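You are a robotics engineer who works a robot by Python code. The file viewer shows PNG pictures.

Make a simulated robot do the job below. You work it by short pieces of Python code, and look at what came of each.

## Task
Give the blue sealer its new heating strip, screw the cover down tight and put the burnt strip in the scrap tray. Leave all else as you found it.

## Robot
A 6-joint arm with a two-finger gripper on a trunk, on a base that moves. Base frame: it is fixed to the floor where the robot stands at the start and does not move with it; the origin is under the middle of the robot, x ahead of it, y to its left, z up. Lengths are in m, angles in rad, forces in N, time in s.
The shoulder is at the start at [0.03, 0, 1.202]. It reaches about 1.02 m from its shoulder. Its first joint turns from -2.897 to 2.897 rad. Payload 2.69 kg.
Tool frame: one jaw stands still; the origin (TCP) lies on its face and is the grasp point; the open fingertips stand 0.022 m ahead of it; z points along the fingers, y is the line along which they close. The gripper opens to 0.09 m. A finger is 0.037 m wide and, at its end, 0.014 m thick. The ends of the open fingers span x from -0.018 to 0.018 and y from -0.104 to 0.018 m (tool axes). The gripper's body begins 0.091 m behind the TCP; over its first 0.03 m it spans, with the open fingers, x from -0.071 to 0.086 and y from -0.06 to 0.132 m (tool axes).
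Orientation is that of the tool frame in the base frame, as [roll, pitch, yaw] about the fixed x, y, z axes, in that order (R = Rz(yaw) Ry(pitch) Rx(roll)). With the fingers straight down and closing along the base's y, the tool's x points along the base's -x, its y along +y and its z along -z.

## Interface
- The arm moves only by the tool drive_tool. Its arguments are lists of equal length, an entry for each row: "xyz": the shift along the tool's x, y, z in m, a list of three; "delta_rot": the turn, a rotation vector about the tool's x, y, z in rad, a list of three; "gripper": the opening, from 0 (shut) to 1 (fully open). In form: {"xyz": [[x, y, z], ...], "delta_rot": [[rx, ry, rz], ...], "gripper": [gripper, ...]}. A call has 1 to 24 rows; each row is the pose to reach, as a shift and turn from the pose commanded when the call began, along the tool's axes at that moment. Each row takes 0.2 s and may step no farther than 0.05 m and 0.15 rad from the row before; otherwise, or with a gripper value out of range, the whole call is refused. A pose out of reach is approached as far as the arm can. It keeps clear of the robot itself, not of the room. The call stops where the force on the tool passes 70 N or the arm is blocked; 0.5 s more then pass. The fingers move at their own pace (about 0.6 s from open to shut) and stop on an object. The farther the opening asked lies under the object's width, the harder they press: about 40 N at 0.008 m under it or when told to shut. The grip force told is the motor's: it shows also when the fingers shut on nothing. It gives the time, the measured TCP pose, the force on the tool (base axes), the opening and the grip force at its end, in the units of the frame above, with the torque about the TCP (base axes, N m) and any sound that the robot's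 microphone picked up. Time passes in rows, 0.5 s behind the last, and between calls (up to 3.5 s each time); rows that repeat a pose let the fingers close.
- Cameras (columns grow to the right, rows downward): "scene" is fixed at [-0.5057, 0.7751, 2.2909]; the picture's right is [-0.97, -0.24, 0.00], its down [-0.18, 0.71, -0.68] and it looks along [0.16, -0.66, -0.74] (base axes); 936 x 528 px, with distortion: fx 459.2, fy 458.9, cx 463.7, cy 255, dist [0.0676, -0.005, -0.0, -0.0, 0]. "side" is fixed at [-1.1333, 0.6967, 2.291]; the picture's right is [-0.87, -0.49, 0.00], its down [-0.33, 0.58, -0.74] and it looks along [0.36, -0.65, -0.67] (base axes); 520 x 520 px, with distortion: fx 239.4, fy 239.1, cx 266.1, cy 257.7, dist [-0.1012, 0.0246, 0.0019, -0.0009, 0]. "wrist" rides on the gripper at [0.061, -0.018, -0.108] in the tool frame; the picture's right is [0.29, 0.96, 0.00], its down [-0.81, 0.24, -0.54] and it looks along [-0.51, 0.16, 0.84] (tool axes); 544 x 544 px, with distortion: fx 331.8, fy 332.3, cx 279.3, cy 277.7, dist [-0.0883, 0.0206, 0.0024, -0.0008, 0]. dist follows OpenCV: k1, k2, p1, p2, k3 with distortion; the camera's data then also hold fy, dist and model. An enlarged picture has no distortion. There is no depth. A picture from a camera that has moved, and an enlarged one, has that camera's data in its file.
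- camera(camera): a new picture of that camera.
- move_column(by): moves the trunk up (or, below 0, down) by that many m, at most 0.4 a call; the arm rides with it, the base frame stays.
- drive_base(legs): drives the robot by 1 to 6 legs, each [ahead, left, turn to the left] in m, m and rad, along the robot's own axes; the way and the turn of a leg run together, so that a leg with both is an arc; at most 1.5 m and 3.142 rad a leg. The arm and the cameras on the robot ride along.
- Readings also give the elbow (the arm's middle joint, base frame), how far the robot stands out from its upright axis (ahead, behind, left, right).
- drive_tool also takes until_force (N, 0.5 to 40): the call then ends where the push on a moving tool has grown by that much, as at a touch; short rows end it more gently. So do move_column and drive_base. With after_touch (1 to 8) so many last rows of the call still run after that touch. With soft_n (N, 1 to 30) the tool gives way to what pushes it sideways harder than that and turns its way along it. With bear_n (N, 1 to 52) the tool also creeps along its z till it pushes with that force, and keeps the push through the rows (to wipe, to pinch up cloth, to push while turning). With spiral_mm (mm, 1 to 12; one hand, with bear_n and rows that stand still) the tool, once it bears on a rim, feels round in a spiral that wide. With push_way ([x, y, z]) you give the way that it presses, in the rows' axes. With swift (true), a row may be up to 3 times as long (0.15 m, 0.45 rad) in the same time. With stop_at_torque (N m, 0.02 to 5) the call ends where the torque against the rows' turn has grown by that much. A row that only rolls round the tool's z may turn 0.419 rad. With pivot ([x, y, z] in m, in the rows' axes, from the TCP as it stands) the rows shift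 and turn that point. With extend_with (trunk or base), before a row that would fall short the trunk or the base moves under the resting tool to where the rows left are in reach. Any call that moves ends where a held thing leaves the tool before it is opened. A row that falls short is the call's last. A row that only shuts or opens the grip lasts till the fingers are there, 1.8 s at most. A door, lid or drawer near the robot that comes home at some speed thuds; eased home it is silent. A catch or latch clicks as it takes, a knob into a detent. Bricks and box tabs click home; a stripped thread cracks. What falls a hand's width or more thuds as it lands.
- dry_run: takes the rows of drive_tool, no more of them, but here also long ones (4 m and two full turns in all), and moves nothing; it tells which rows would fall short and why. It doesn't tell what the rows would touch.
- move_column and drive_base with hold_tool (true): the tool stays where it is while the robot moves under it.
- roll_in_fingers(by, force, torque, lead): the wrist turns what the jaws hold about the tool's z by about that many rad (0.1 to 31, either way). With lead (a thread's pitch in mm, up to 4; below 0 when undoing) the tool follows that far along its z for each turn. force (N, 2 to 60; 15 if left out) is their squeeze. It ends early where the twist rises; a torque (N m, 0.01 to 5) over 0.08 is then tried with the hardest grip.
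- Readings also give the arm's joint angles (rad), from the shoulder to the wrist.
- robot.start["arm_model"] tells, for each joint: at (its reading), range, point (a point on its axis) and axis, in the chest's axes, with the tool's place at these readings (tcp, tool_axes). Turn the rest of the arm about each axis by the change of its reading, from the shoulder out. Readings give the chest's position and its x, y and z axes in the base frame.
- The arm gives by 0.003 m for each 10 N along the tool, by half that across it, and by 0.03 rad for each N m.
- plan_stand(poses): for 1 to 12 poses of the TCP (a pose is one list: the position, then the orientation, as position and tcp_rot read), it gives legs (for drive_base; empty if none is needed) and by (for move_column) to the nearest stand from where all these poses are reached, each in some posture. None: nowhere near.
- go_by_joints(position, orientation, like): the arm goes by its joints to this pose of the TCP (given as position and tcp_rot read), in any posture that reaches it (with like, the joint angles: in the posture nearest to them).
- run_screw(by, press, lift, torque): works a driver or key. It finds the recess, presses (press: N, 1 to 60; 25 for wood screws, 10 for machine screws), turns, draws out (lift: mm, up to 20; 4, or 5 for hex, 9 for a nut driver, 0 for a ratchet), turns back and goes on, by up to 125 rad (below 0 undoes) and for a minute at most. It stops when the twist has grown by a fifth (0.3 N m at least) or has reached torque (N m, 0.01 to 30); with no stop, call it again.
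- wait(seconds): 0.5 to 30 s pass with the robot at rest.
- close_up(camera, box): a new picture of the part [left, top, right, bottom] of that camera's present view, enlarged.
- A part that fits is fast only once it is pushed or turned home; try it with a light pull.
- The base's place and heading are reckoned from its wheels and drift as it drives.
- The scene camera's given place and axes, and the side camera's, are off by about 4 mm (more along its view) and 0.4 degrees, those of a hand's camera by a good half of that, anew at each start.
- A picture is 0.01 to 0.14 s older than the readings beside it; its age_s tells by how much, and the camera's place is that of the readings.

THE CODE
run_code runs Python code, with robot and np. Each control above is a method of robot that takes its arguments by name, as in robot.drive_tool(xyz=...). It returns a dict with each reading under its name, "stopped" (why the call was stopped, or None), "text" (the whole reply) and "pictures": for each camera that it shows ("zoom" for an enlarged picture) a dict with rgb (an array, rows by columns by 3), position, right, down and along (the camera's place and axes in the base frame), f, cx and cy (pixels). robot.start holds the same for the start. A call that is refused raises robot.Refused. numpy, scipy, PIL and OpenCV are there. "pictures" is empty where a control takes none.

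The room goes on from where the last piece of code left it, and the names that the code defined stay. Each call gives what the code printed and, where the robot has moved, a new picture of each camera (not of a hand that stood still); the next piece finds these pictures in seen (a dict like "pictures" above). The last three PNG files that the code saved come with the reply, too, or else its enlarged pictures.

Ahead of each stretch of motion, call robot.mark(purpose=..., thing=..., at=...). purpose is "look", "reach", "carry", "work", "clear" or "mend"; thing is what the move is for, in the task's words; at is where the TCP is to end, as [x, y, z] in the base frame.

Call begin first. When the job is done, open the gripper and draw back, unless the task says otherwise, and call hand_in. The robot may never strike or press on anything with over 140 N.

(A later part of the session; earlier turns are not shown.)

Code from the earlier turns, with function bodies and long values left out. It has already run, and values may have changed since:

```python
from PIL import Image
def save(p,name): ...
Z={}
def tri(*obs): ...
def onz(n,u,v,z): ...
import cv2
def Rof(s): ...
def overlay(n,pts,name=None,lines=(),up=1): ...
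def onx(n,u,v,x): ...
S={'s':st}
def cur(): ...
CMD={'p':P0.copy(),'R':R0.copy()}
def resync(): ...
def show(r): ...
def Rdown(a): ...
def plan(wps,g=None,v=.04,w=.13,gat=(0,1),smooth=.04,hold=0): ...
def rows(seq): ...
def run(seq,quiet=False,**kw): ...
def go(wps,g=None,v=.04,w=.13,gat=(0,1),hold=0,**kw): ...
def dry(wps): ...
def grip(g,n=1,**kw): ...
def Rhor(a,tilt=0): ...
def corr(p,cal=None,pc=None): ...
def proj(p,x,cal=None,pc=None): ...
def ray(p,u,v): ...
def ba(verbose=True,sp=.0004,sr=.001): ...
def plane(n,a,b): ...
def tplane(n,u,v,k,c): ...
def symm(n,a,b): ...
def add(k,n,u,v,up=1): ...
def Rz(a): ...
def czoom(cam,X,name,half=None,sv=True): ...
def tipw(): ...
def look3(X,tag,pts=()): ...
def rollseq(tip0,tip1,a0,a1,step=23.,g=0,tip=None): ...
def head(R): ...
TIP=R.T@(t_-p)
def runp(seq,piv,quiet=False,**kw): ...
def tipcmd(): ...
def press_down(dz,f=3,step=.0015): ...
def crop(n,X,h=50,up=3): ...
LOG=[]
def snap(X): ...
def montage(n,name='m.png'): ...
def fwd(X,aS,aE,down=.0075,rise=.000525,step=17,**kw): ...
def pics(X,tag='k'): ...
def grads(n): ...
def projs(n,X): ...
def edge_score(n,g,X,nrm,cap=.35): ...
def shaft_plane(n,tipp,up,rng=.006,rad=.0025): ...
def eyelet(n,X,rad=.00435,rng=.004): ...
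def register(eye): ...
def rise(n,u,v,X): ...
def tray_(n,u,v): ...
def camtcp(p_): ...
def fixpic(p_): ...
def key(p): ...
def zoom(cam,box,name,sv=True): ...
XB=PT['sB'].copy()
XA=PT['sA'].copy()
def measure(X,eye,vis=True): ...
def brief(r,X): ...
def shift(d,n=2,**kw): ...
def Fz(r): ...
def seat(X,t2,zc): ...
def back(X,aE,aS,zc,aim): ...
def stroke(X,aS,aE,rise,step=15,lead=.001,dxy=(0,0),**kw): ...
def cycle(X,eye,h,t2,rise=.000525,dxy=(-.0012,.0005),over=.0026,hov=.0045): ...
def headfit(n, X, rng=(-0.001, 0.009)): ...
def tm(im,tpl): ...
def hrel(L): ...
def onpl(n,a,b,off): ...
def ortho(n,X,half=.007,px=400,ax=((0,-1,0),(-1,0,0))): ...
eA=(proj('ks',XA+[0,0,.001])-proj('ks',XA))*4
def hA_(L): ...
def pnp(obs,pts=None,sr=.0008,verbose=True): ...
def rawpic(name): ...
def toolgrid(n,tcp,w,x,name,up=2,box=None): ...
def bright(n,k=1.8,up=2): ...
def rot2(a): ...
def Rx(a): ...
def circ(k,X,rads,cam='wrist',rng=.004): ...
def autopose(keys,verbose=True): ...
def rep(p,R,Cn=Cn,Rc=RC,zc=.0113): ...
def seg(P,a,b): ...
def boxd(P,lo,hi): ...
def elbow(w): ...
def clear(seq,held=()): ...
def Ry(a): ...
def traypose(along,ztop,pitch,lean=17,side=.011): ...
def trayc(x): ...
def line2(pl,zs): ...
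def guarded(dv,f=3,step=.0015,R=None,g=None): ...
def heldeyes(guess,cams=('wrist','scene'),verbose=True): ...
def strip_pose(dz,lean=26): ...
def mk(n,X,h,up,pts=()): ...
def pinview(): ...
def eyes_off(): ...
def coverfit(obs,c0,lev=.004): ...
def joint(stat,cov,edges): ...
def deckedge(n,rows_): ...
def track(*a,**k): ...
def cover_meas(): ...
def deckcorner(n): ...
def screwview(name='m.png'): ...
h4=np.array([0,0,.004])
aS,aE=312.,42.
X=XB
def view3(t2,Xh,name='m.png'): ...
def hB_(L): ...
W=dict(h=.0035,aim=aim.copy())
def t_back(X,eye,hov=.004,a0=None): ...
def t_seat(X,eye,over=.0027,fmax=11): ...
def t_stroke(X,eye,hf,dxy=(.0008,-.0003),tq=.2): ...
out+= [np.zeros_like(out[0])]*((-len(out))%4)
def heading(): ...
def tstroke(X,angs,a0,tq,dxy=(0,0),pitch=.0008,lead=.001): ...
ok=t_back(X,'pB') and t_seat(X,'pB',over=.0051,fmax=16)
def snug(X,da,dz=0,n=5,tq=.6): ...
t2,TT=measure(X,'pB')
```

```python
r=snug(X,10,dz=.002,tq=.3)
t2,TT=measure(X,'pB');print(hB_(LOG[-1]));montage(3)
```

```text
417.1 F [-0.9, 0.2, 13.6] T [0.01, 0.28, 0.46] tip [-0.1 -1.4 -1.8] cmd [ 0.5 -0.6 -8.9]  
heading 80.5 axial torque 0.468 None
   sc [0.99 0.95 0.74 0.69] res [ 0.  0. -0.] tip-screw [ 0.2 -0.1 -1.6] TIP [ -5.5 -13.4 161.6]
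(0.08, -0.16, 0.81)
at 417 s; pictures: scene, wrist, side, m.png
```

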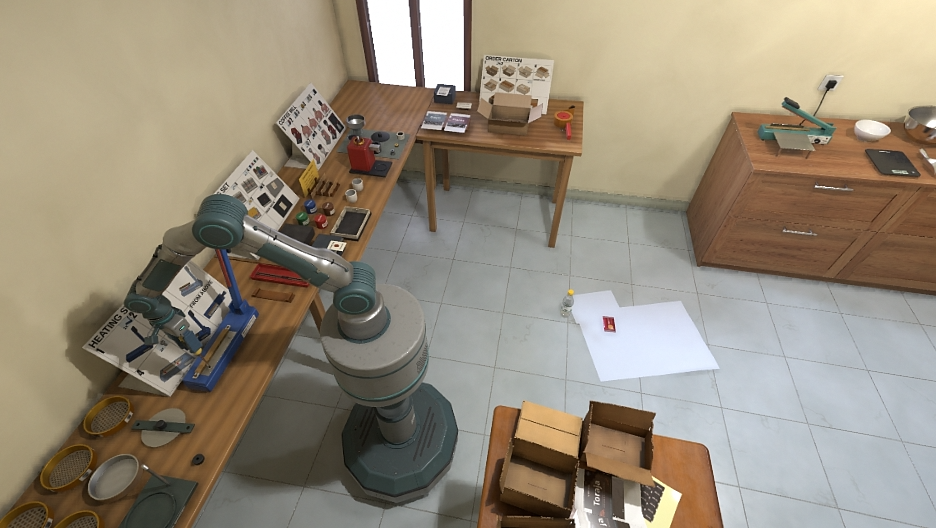

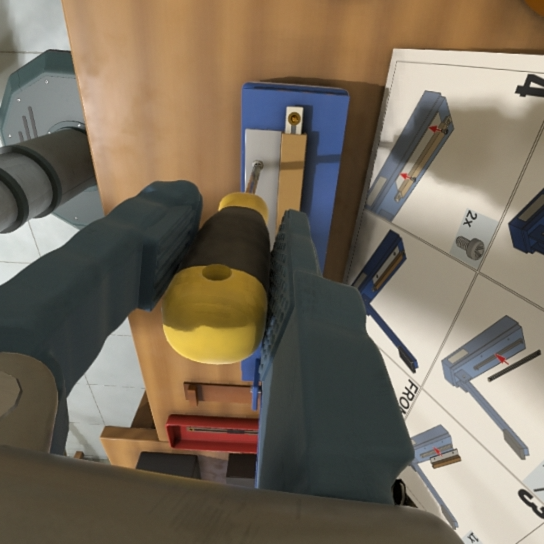

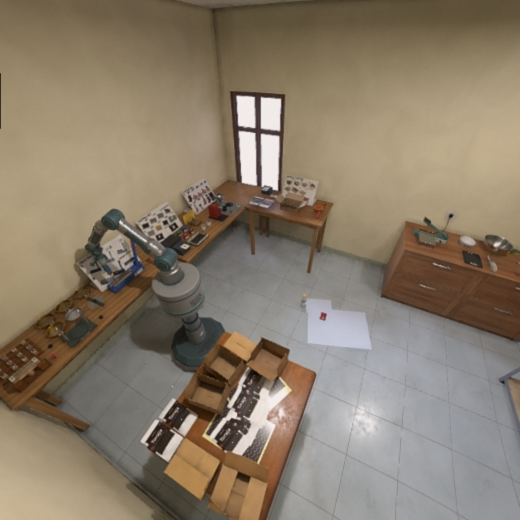

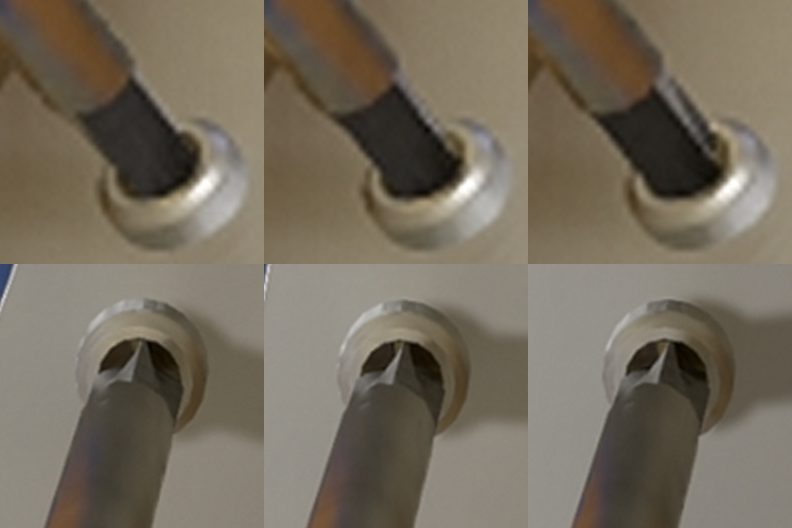

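```python
out=[]
names=list(Z)[:list(Z).index('t2wr')]
for Xx,lab in ((XB,'B'),(XA,'A')):
  c=[]
  for n in names+(['kb','u1w','u1e'] if lab=='A' else ['kw']):
    if Z[n]['cam']!='wrist' and n not in('s1',): continue
    try: u,v=proj(n,Xx)
    except Exception: continue
    H_,W_=Z[n]['rgb'].shape[:2];sc=np.linalg.norm(proj(n,Xx+[0,.001,0])-(u,v))*np.linalg.norm(proj(n,Xx+[.001,0,0])-(u,v))
    if 10<u<W_-10 and 10<v<H_-10: c.append((sc,n))
  for sc,n in sorted(c)[::-1][:4]:
        im=ortho(n,Xx,px=340);cv2.putText(im,lab+' '+n,(5,20),0,.7,(255,255,255),2);out.append(im)
out+= [np.zeros_like(out[0])]*((-len(out))%4)
Image.fromarray(np.vstack([np.hstack(out[i:i+4]) for i in range(0,len(out),4)])).save('m.png')
```

```text
at 417 s; pictures: m.png
```

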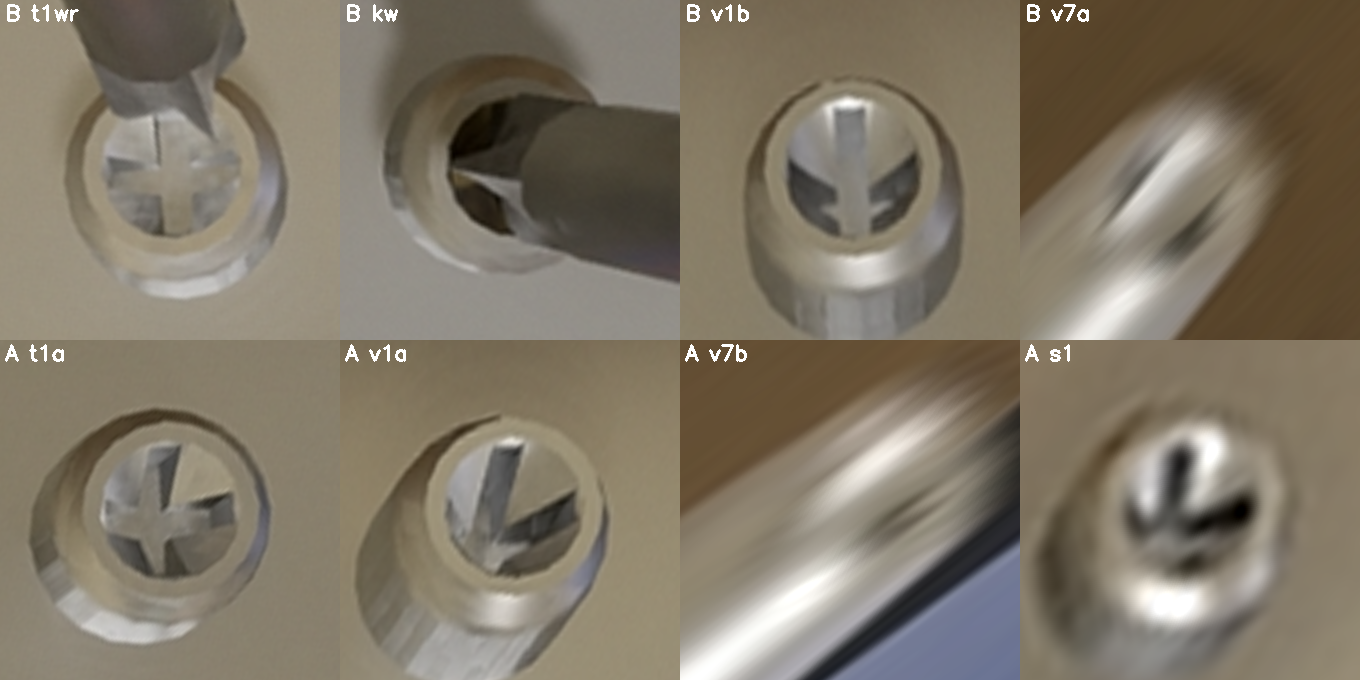

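```python
r=snug(X,7,dz=.0008,n=4,tq=.25)
t2,TT=measure(X,'pB');print(hB_(LOG[-1]));montage(3)
```

```text
418.8 F [-1.1, -0.2, 16.0] T [0.03, 0.48, 0.47] tip [ 0.  -1.4 -1.9] cmd [ 0.5 -0.6 -9.7]  
heading 73.5 axial torque 0.47 None
   sc [0.99 0.96 0.76 0.7 ] res [ 0.   0.  -0.1] tip-screw [ 0.2 -0.1 -1.6] TIP [ -5.4 -13.4 161.6]
(0.08, -0.16, 0.82)
at 419 s; pictures: scene, wrist, side, m.png
```

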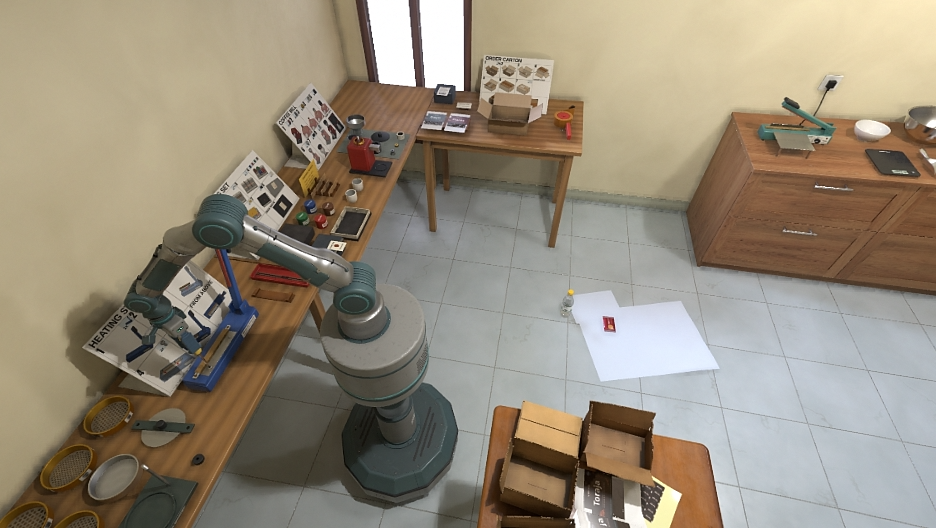

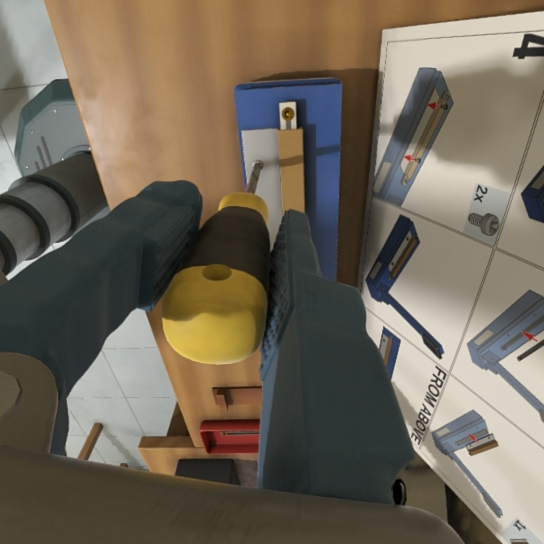

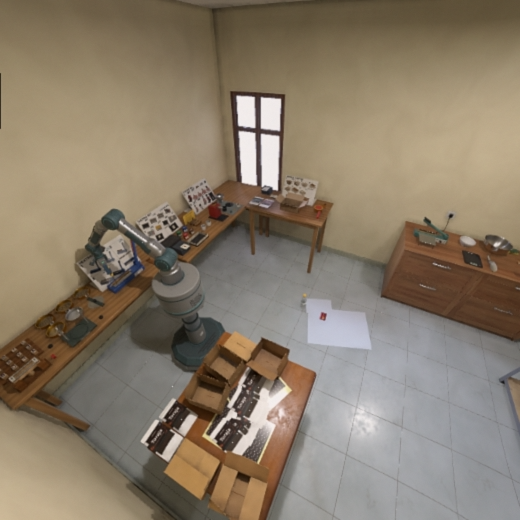

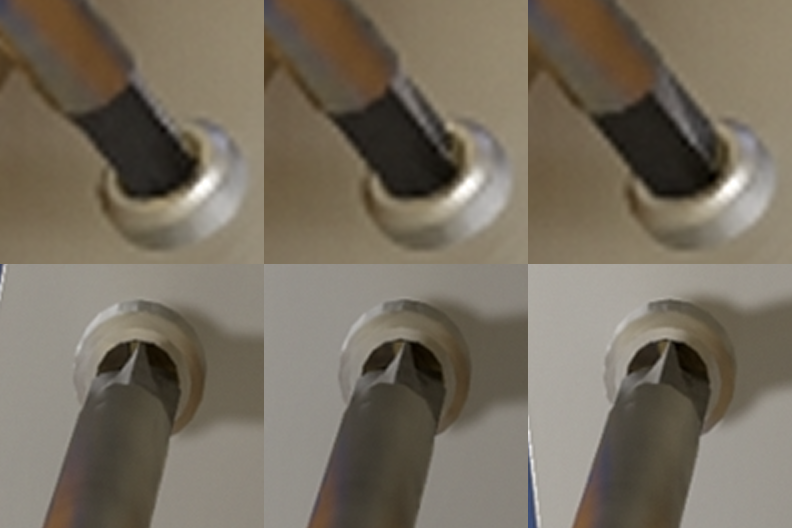

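```python
print(r['text'])
for i in range(3):
    q=robot.wait(seconds=.5);print(q['torque'],q['ft_force'],q.get('mean force'))
print(q['text'])
```

```text
clock: 418.8
position: [0.5492, 0.2019, 1.0241]
tcp_rot: [-3.131, 0.008, 1.282]
ft_force: [-1.1, -0.2, 16.0]
torque: [0.03, 0.48, 0.47]
gripper_width: 0.0317
grip_force: 40.0
joint angles: [-0.372, 0.628, 0.0, 1.749, 0.0, 0.775, 2.231]
elbow: [0.2825, 0.0948, 1.5077]
joints allow a turn about the tool's z of: [0.698, -5.236]
trunk travel left (down, up): [-0.27, 0.27]
robot x, y, heading: [-0.0035, 0.0012, -0.006]
stands out: [0.68, 0.27, 0.292, 0.27]
chest position: [0.0026, 0.0003, 1.2013]
chest axes: [[1.0, 0.0, -0.0018], [0.0, 1.0, -0.0007], [0.0018, 0.0007, 1.0]]
[0.01, 0.48, 0.48] [-1.4, 0.4, 14.6] [-1.04, 0.31, 15.82]
[0.03, 0.44, 0.35] [-1.1, 0.7, 15.6] [-1.19, 0.45, 15.85]
[0.01, 0.47, 0.38] [-0.6, 0.5, 15.8] [-1.22, 0.25, 15.57]
clock: 420.3
position: [0.5493, 0.2019, 1.0241]
tcp_rot: [-3.131, 0.01, 1.278]
ft_force: [-0.6, 0.5, 15.8]
mean force: [-1.22, 0.25, 15.57]
torque: [0.01, 0.47, 0.38]
gripper_width: 0.0317
grip_force: 39.4
joint angles: [-0.372, 0.63, 0.0, 1.749, 0.0, 0.775, 2.234]
elbow: [0.2825, 0.0948, 1.5077]
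trunk travel left (down, up): [-0.27, 0.27]
robot x, y, heading: [-0.0035, 0.0012, -0.006]
stands out: [0.68, 0.27, 0.291, 0.27]
chest position: [0.0026, 0.0003, 1.2013]
chest axes: [[1.0, 0.0, -0.0018], [0.0, 1.0, -0.0007], [0.0018, 0.0007, 1.0]]
at 420 s; pictures: scene, wrist, side
```

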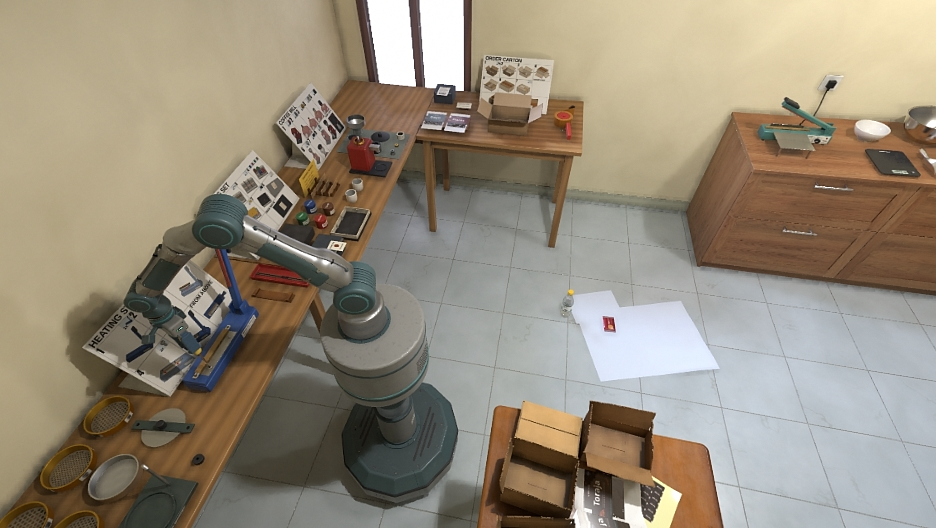

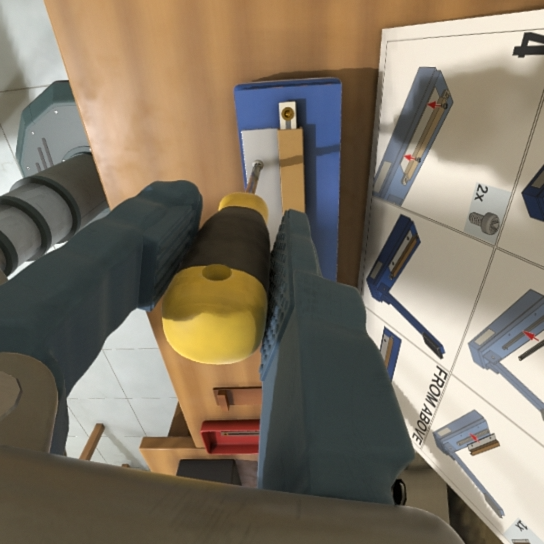

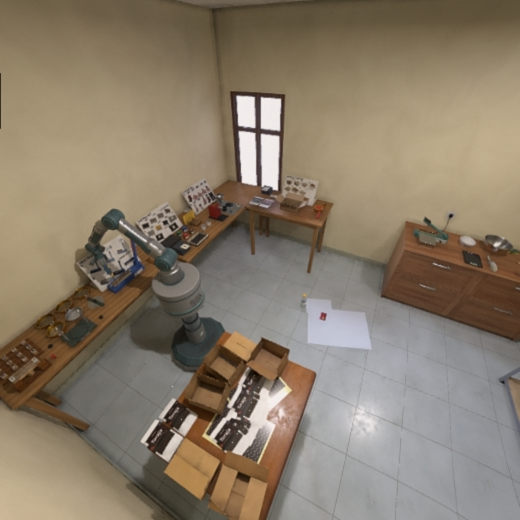

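```python
S['s']=q
TIP[:2]=(-.006,-.0138)
for a in (65,70,73,78,83,100,150,200,250,300,330,338,343,348,353):
    R=Rdown(a);print(a,end=' ');clear([(XA-[0,0,.002]-R@TIP,R,0)])
old=np.array([.002,-.013,.1627])
for a in (78,348):
    R=Rdown(a);print('old',a,end=' ');clear([(XA-[0,0,.002]-R@old,R,0)])
czoom('scene',XA,'ca2',sv=False);Image.fromarray(np.hstack([ortho('ca',XA+h4),ortho('ca2',XA+h4)])).save('m.png')
```

```text
65 {'lever': (0.053, 0, 1), 'hinge': (0.173, 0, 14), 'sealer': (0.179, 0, 14), 'grey': (0.44, 0, 1), 'black': (0.404, 0, 1), 'cover': (0.34, 0, 14), 'card': (0.138, 0, 4), 'card2': (0.942, 0, 10)}
70 {'lever': (0.066, 0, 1), 'hinge': (0.172, 0, 14), 'sealer': (0.179, 0, 14), 'grey': (0.449, 0, 1), 'black': (0.41, 0, 1), 'cover': (0.339, 0, 14), 'card': (0.133, 0, 4), 'card2': (0.942, 0, 10)}
73 {'lever': (0.073, 0, 1), 'hinge': (0.172, 0, 14), 'sealer': (0.179, 0, 14), 'grey': (0.455, 0, 1), 'black': (0.414, 0, 1), 'cover': (0.339, 0, 14), 'card': (0.13, 0, 4), 'card2': (0.942, 0, 10)}
78 {'lever': (0.086, 0, 1), 'hinge': (0.171, 0, 14), 'sealer': (0.179, 0, 14), 'grey': (0.465, 0, 1), 'black': (0.421, 0, 1), 'cover': (0.338, 0, 14), 'card': (0.126, 0, 4), 'card2': (0.942, 0, 10)}
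83 {'lever': (0.099, 0, 1), 'hinge': (0.171, 0, 14), 'sealer': (0.179, 0, 14), 'grey': (0.47, 0, 14), 'black': (0.429, 0, 1), 'cover': (0.337, 0, 14), 'card': (0.123, 0, 4), 'card2': (0.942, 0, 10)}
100 {'lever': (0.121, 0, 7), 'hinge': (0.168, 0, 14), 'sealer': (0.179, 0, 14), 'grey': (0.466, 0, 14), 'black': (0.448, 0, 14), 'cover': (0.333, 0, 14), 'card': (0.119, 0, 5), 'card2': (0.942, 0, 10)}
150 {'lever': (0.103, 0, 11), 'hinge': (0.161, 0, 14), 'sealer': (0.179, 0, 14), 'grey': (0.45, 0, 11), 'black': (0.437, 0, 11), 'cover': (0.324, 0, 14), 'card': (0.149, 0, 1), 'card2': (0.942, 0, 10)}
200 {'lever': (0.089, 0, 11), 'hinge': (0.157, 0, 14), 'sealer': (0.179, 0, 14), 'grey': (0.447, 0, 11), 'black': (0.431, 0, 11), 'cover': (0.322, 0, 14), 'card': (0.209, 0, 14), 'card2': (0.942, 0, 10)}
250 {'lever': (0.077, 0, 12), 'hinge': (0.159, 0, 14), 'sealer': (0.179, 0, 14), 'grey': (0.432, 0, 12), 'black': (0.421, 0, 12), 'cover': (0.329, 0, 14), 'card': (0.199, 0, 14), 'card2': (0.942, 0, 10)}
300 {'lever': (0.071, 0, 12), 'hinge': (0.166, 0, 14), 'sealer': (0.179, 0, 14), 'grey': (0.433, 0, 4), 'black': (0.428, 0, 12), 'cover': (0.327, 0, 4), 'card': (0.194, 0, 14), 'card2': (0.942, 0, 10)}
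330 {'lever': (0.08, 0, 6), 'hinge': (0.171, 0, 14), 'sealer': (0.179, 0, 14), 'grey': (0.388, 0, 4), 'black': (0.384, 0, 4), 'cover': (0.299, 0, 4), 'card': (0.188, 0, 12), 'card2': (0.942, 0, 10)}
338 {'lever': (0.065, 0, 2), 'hinge': (0.171, 0, 15), 'sealer': (0.179, 0, 14), 'grey': (0.38, 0, 4), 'black': (0.374, 0, 4), 'cover': (0.296, 0, 4), 'card': (0.184, 0, 12), 'card2': (0.942, 0, 10)}
343 {'lever': (0.052, 0, 2), 'hinge': (0.17, 0, 15), 'sealer': (0.179, 0, 14), 'grey': (0.377, 0, 4), 'black': (0.37, 0, 4), 'cover': (0.295, 0, 4), 'card': (0.182, 0, 12), 'card2': (0.942, 0, 10)}
348 {'lever': (0.04, 0, 2), 'hinge': (0.17, 0, 15), 'sealer': (0.179, 0, 14), 'grey': (0.374, 0, 4), 'black': (0.366, 0, 4), 'cover': (0.294, 0, 5), 'card': (0.181, 0, 12), 'card2': (0.942, 0, 10)}
353 {'lever': (0.028, 0, 2), 'hinge': (0.17, 0, 15), 'sealer': (0.179, 0, 14), 'grey': (0.374, 0, 4), 'black': (0.364, 0, 4), 'cover': (0.293, 0, 5), 'card': (0.18, 0, 12), 'card2': (0.942, 0, 10)}
old 78 {'lever': (0.079, 0, 1), 'hinge': (0.168, 0, 14), 'sealer': (0.181, 0, 14), 'grey': (0.46, 0, 1), 'black': (0.416, 0, 1), 'cover': (0.332, 0, 14), 'card': (0.129, 0, 4), 'card2': (0.942, 0, 10)}
old 348 {'lever': (0.048, 0, 2), 'hinge': (0.173, 0, 15), 'sealer': (0.181, 0, 14), 'grey': (0.377, 0, 4), 'black': (0.369, 0, 4), 'cover': (0.295, 0, 5), 'card': (0.188, 0, 12), 'card2': (0.942, 0, 10)}
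at 420 s; pictures: m.png
```

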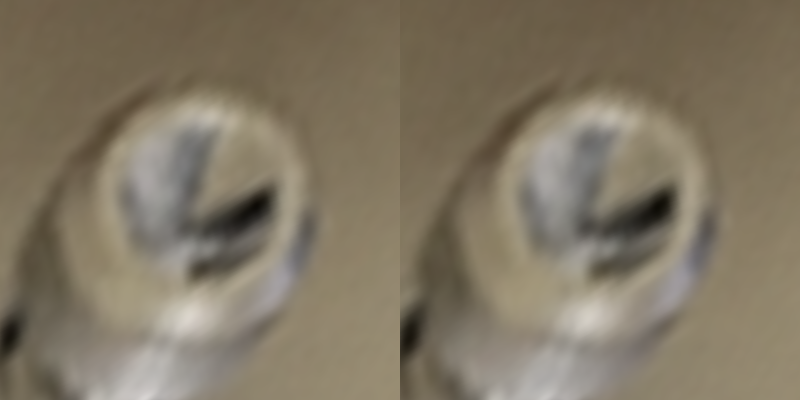

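```python
aS,aE=343.5,73.5;X=XA
T0=tipcmd();T1=np.r_[T0[:2],XB[2]+.008];T2=XA+[0,0,.004+.008]
robot.mark(purpose='carry',thing='screwdriver',at=(T2-Rdown(aS)@TIP).round(4).tolist())
R1=CMD['R']@Rz(-2)
seq=[(T0+[0,0,.003]-R1@TIP,R1,0),(T0+[0,0,.010]-R1@TIP,R1,0),(T1-Rdown(76)@TIP,Rdown(76),0)]
rs=rollseq(T1,T2,76,aS,step=20);n=len(rs)
rs=[(p+[0,0,.012*np.sin(np.pi*(i+1)/n)],R,g) for i,(p,R,g) in enumerate(rs)]
seq+=rs;clear(seq,[(TIP,.003)])
r=run(seq,swift=True,quiet=True);brief(r,X)
t2,TT=measure(XA,'pA');view3(t2,XA+h4)
czoom('wrist',XB,'wb2',sv=False);czoom('scene',XB,'cb2',sv=False)
Image.fromarray(np.hstack([ortho('v1b',XB),ortho('wb2',XB),ortho('t1sc',XB),ortho('cb2',XB)])).save('o.png')
```

```text
{'lever': (0.053, 17, 2), 'hinge': (0.102, 17, 17), 'sealer': (-0.003, 0, 17), 'grey': (0.385, 17, 4), 'black': (0.379, 17, 4), 'cover': (0.273, 17, 17), 'card': (0.12, 0, 17), 'card2': (0.942, 0, 10)}
424.4 F [-0.2, -0.2, -0.1] T [-0.03, -0.02, 0.0] tip [-0.6 -2.3 10.7] cmd [ 0.  0. 12.]  
   sc [0.98 0.61 0.66 0.65] res [ 0.   0.  -0.2] tip-screw [-0.2 -2.2 11.2] TIP [ -5.4 -13.4 161.6]
at 424 s; pictures: scene, wrist, side, m.png, o.png
```

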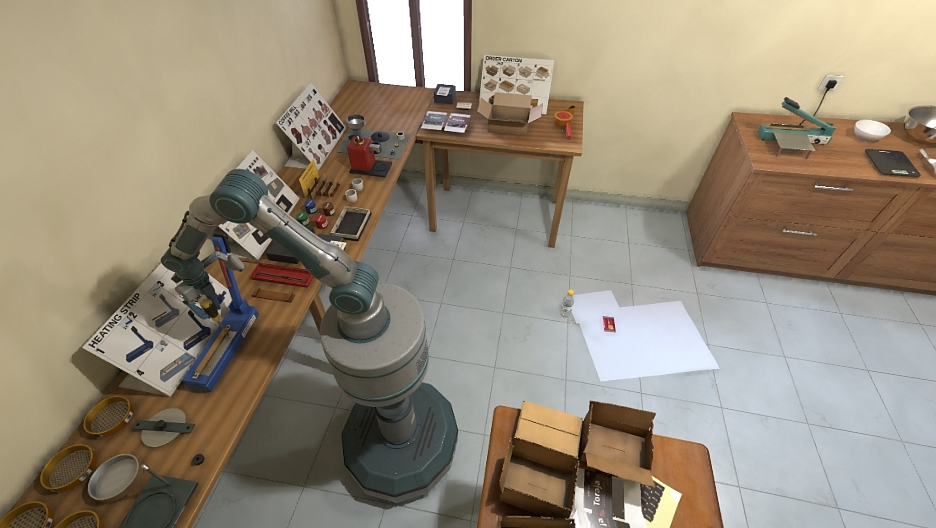

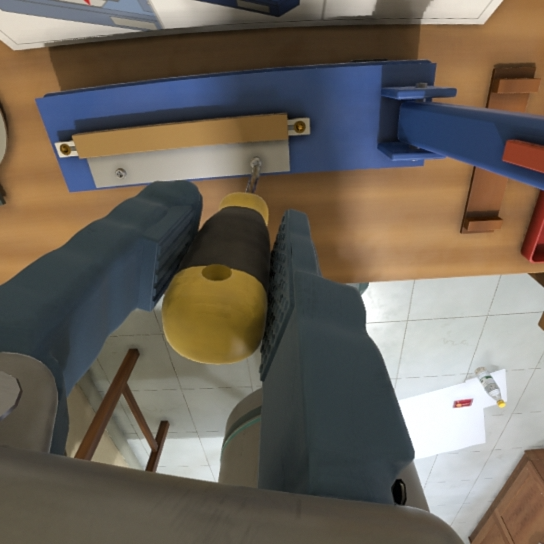

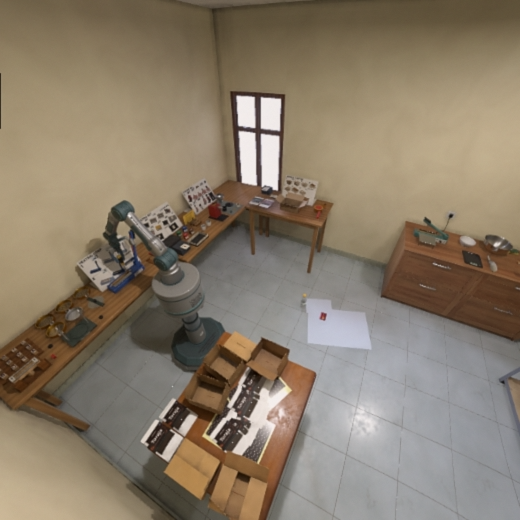

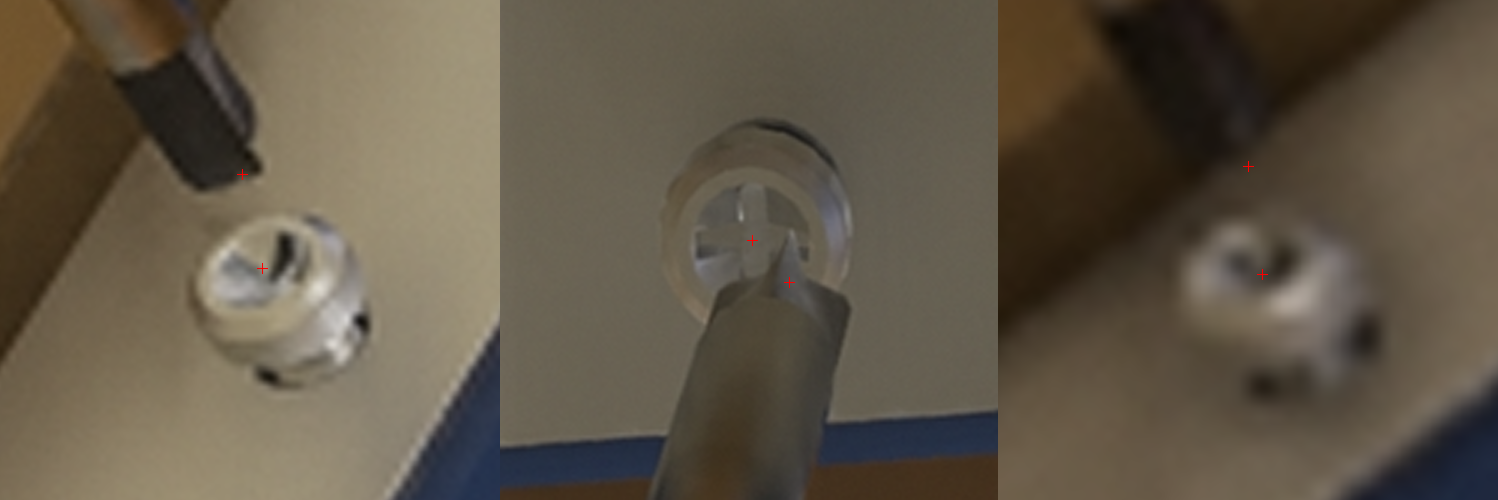

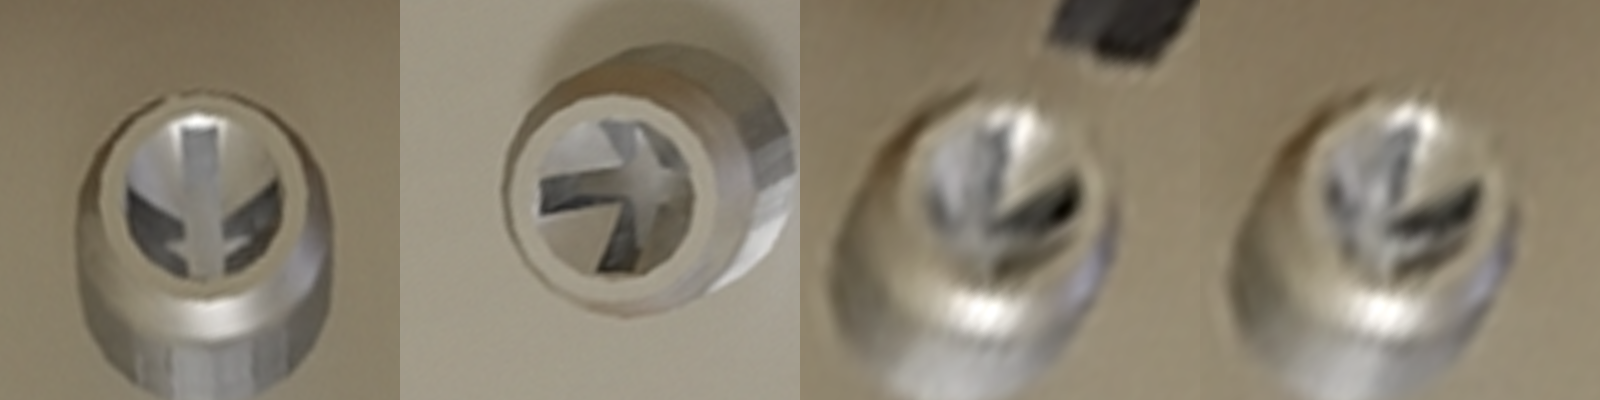

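```python
robot.mark(purpose='work',thing='cover screw (inner)',at=(XA-[0,0,.002]-Rdown(aS)@TIP).round(4).tolist())
TIP[:2]=(TIP[:2]+TT[:2])/2
d=np.r_[(X-t2)[:2]*.85,-.0052];p0=CMD['p'].copy()
r=run([(p0+d*[a,a,b],CMD['R'],0) for a,b in ((.7,.3),(1,.7),(1,1))],quiet=True);brief(r,X)
t2,TT=measure(XA,'pA');W.update(h=.004,t2=t2)
if np.linalg.norm((t2-X)[:2])<.0016:
    ok=t_seat(X,'pA',over=.0026);print(ok,hA_(LOG[-1]))
view3(W['t2'],XA+h4)
```

```text
425.2 F [-0.2, -0.8, -0.4] T [-0.03, 0.02, 0.02] tip [0.  1.1 6.5] cmd [0.5 1.6 6.8]  
   sc [0.98 0.64 0.63 0.56] res [-0.  -0.  -0.5] tip-screw [-0.9  1.1  6.9] TIP [ -6.  -13.5 161.6]
426.7 F [0.14, -0.33, 2.23] T [-0.03, 0.1, 0.02] tip [-0.1 -0.6  0.4] cmd [1.2 0.7 1.4]  
   sc [0.98 0.67 0.65 0.58] res [ 0.   0.1 -0.3] tip-screw [ 0.9 -0.5  1.2] TIP [ -4.1 -13.3 161.6]
False (3.85, 0.42, 0.61)
at 427 s; pictures: scene, wrist, side, m.png
```

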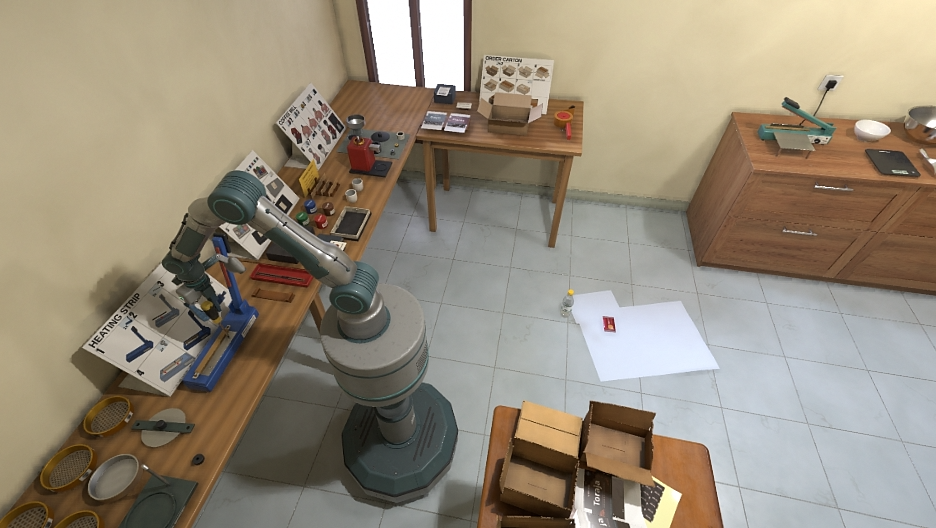

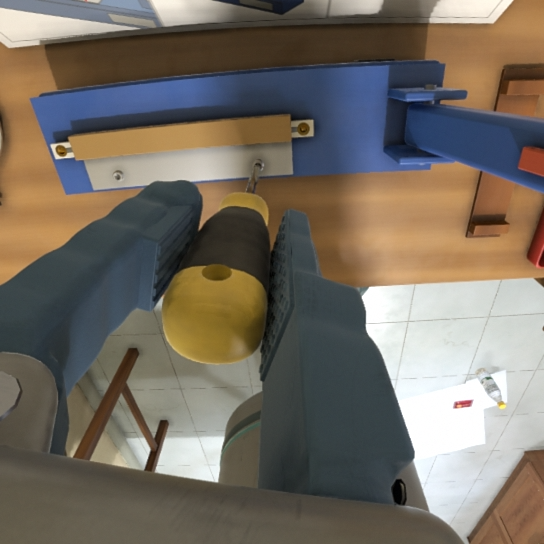

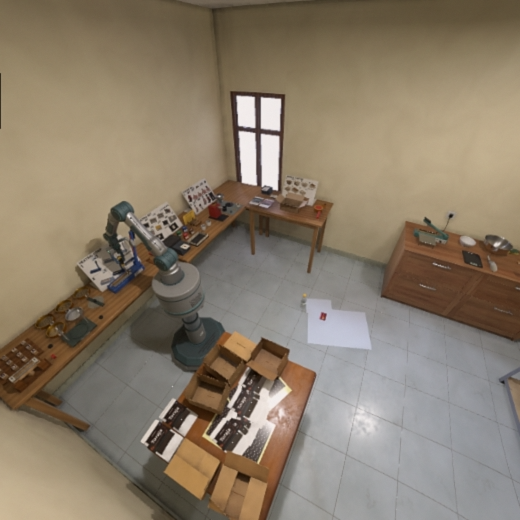

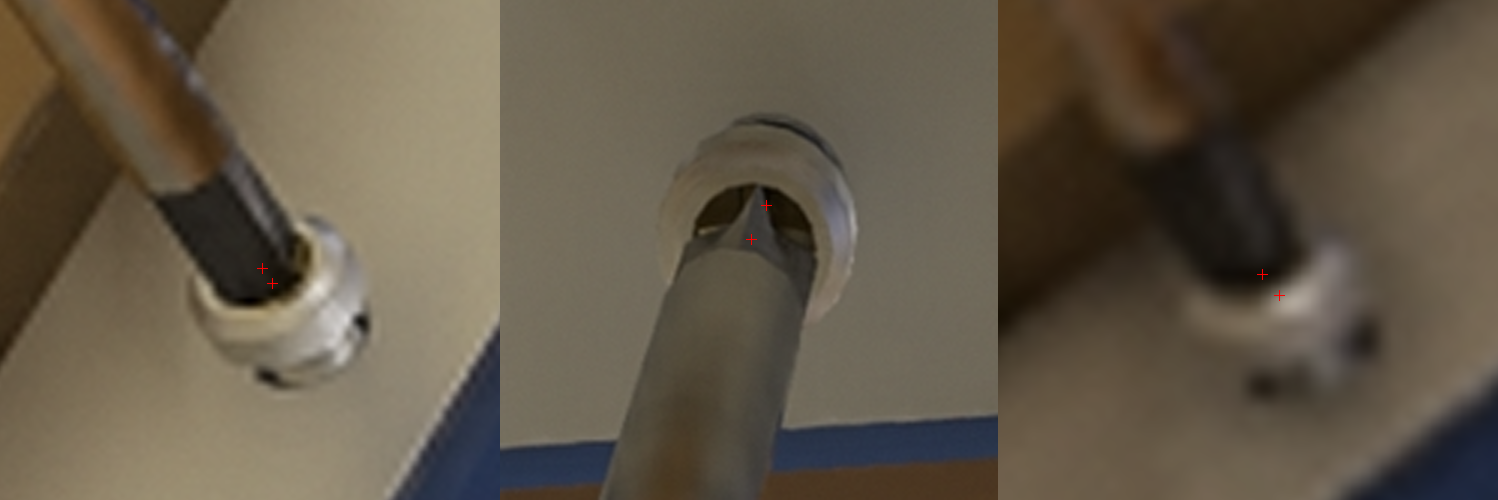

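```python
tplA2=LOG[-1][150:222,80:235].copy()
def hA2(L):
    l,m=tm(L[:264],tplA2);d=np.array(l)-(80,150);return round(4+float(d@eA/(eA@eA)),2),round(float(d[0]*eA[1]-d[1]*eA[0])/float(np.linalg.norm(eA))/17.6,2),m
CMD_=tipcmd();W['aim']=CMD_[:2]-[.0004,0]
T0=CMD_-[0,0,.0009];seq=rollseq(T0,T0+[-.0002,-.0007,-.00055],aS,aE,step=15)
seq=[(T0-CMD['R']@TIP,CMD['R'],0)]+[(p-R[:,0]*.001*(1 if i<len(seq)-1 else .4),R,g) for i,(p,R,g) in enumerate(seq)]
r=run(seq,swift=True,quiet=True,stop_at_torque=.2);brief(r,X)
t2,TT=measure(X,'pA');print(hA2(LOG[-1]),hA_(LOG[-1]));view3(t2,XA+h4)
```

```text
431.1 F [-0.6, -0.2, 1.4] T [0.09, 0.14, 0.0] tip [ 0.9 -0.7  1.3] cmd [ 0.9 -0.4 -0. ]  
   sc [0.66 0.86 0.65 0.58] res [-0.   0.1 -0.3] tip-screw [-0.   0.   1.7] TIP [ -4.8 -13.  161.6]
(3.49, 0.03, 0.96) (3.22, 0.36, 0.64)
at 431 s; pictures: scene, wrist, side, m.png
```

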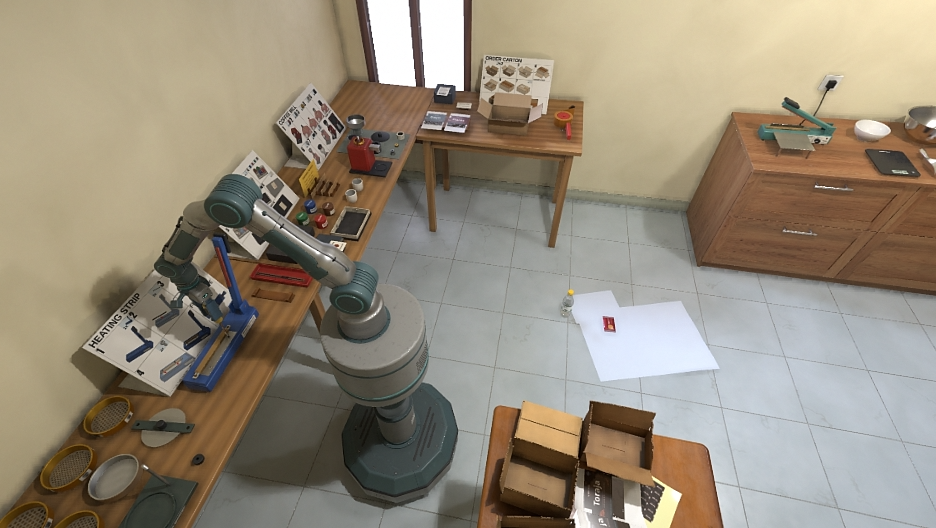

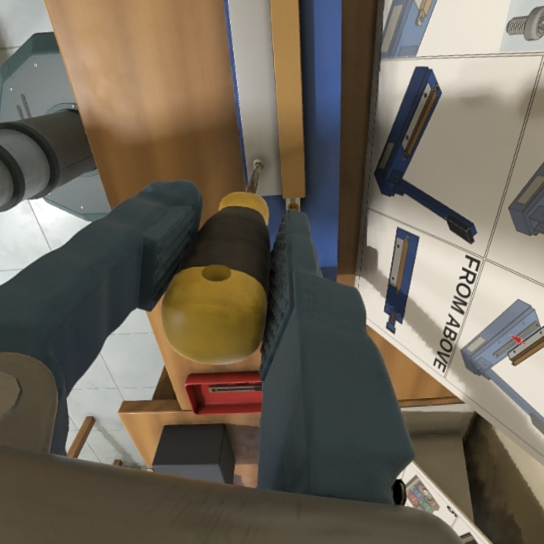

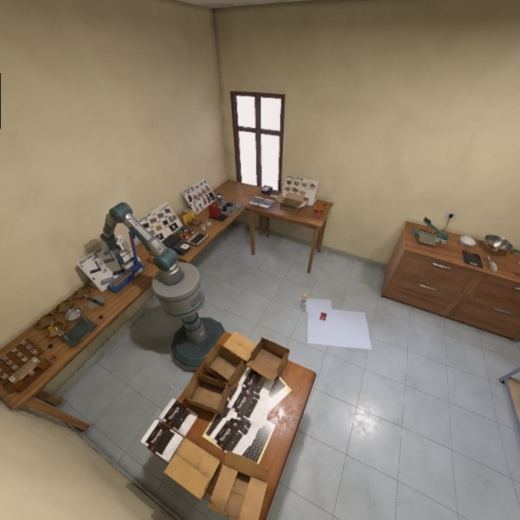

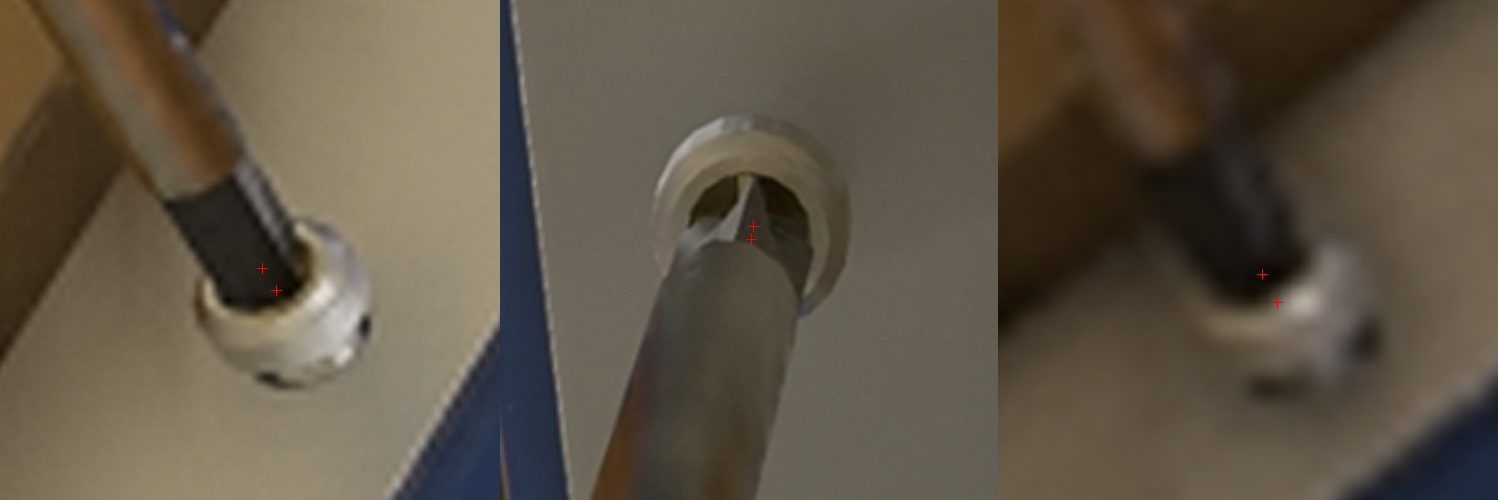

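```python
W['h']=.00342
def t_seat(X,eye,over=.0027,fmax=11,tol=.0013):
    t2=W['t2'];r=seat(X,X+(t2-X)*.75,W['h']-over);t2,TT=measure(X,eye);W['aim']=tipcmd()[:2];W['t2']=t2
    return 2<Fz(r)<fmax and np.linalg.norm((t2-X)[:2])<tol and t2[2]-X[2]-W['h']<-.001
def t_stroke(X,eye,hf,end=(.0007,-.0004),tq=.2):
    dxy=np.clip(X[:2]+end-tipcmd()[:2],-.001,.001)
    r=stroke(X,aS,aE,-.0006,dxy=dxy,stop_at_torque=tq);t2,TT=measure(X,eye);TIP[:2]=(2*TIP[:2]+TT[:2])/3;W['t2']=t2
    hh=hf(LOG[-1]);W['h']-=.0006;print('== h',hh,hA_(LOG[-1]),'expected',round(W['h']*1000,2))
    return not r['stopped'] and abs(hh[0]-W['h']*1000)<.35 and Fz(r)>1
for i in range(3):
    ok=t_back(X,'pA',hov=.0035) and t_seat(X,'pA',over=.004) and t_stroke(X,'pA',hA2)
    if not ok: break
print(ok);montage(8)
```

```text
434.7 F [0.1, -0.9, 0.2] T [0.0, 0.0, 0.03] tip [0.8 0.9 6.6] cmd [0.8 0.7 6.9]  
   sc [0.98 0.63 0.64 0.57] res [-0.  -0.  -0.5] tip-screw [-0.5  0.6  7.5] TIP [ -6.  -13.1 161.6]
435.9 F [-1.07, 0.64, 3.08] T [0.13, 0.12, -0.01] tip [-1.7 -1.1  1. ] cmd [ 0.9  0.1 -0.6]  
   sc [0.98 0.67 0.64 0.57] res [0.  0.1 0. ] tip-screw [ 0.6 -0.4  1.4] TIP [ -4.3 -13.  161.6]
440.2 F [-1.9, 0.6, 4.5] T [0.03, 0.28, 0.0] tip [-0.4 -0.1  0.1] cmd [ 0.6 -0.8 -1.2]  
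   sc [0.67 0.87 0.65 0.6 ] res [-0.   0.1 -0.3] tip-screw [-0.1  0.1  0.6] TIP [ -3.9 -12.6 161.6]
== h (2.86, -0.03, 0.94) (2.65, 0.35, 0.65) expected 2.82
444.0 F [-0.4, -0.3, -0.6] T [0.01, 0.02, 0.0] tip [ 1.4 -0.2  5.5] cmd [0.9 0.1 6.3]  
   sc [0.98 0.64 0.65 0.59] res [-0.  -0.  -0.7] tip-screw [ 0.1 -0.6  5.9] TIP [ -5.5 -12.6 161.6]
445.2 F [-0.84, -1.26, 13.07] T [-0.04, 0.1, 0.02] tip [ 1.6 -0.7  2.7] cmd [ 0.6  0.3 -1.2]  
   sc [0.98 0.67 0.66 0.57] res [0.  0.  0.1] tip-screw [ 1.5 -0.8  3.5] TIP [ -4.4 -12.5 161.6]
False
at 445 s; pictures: scene, wrist, side, m.png
```

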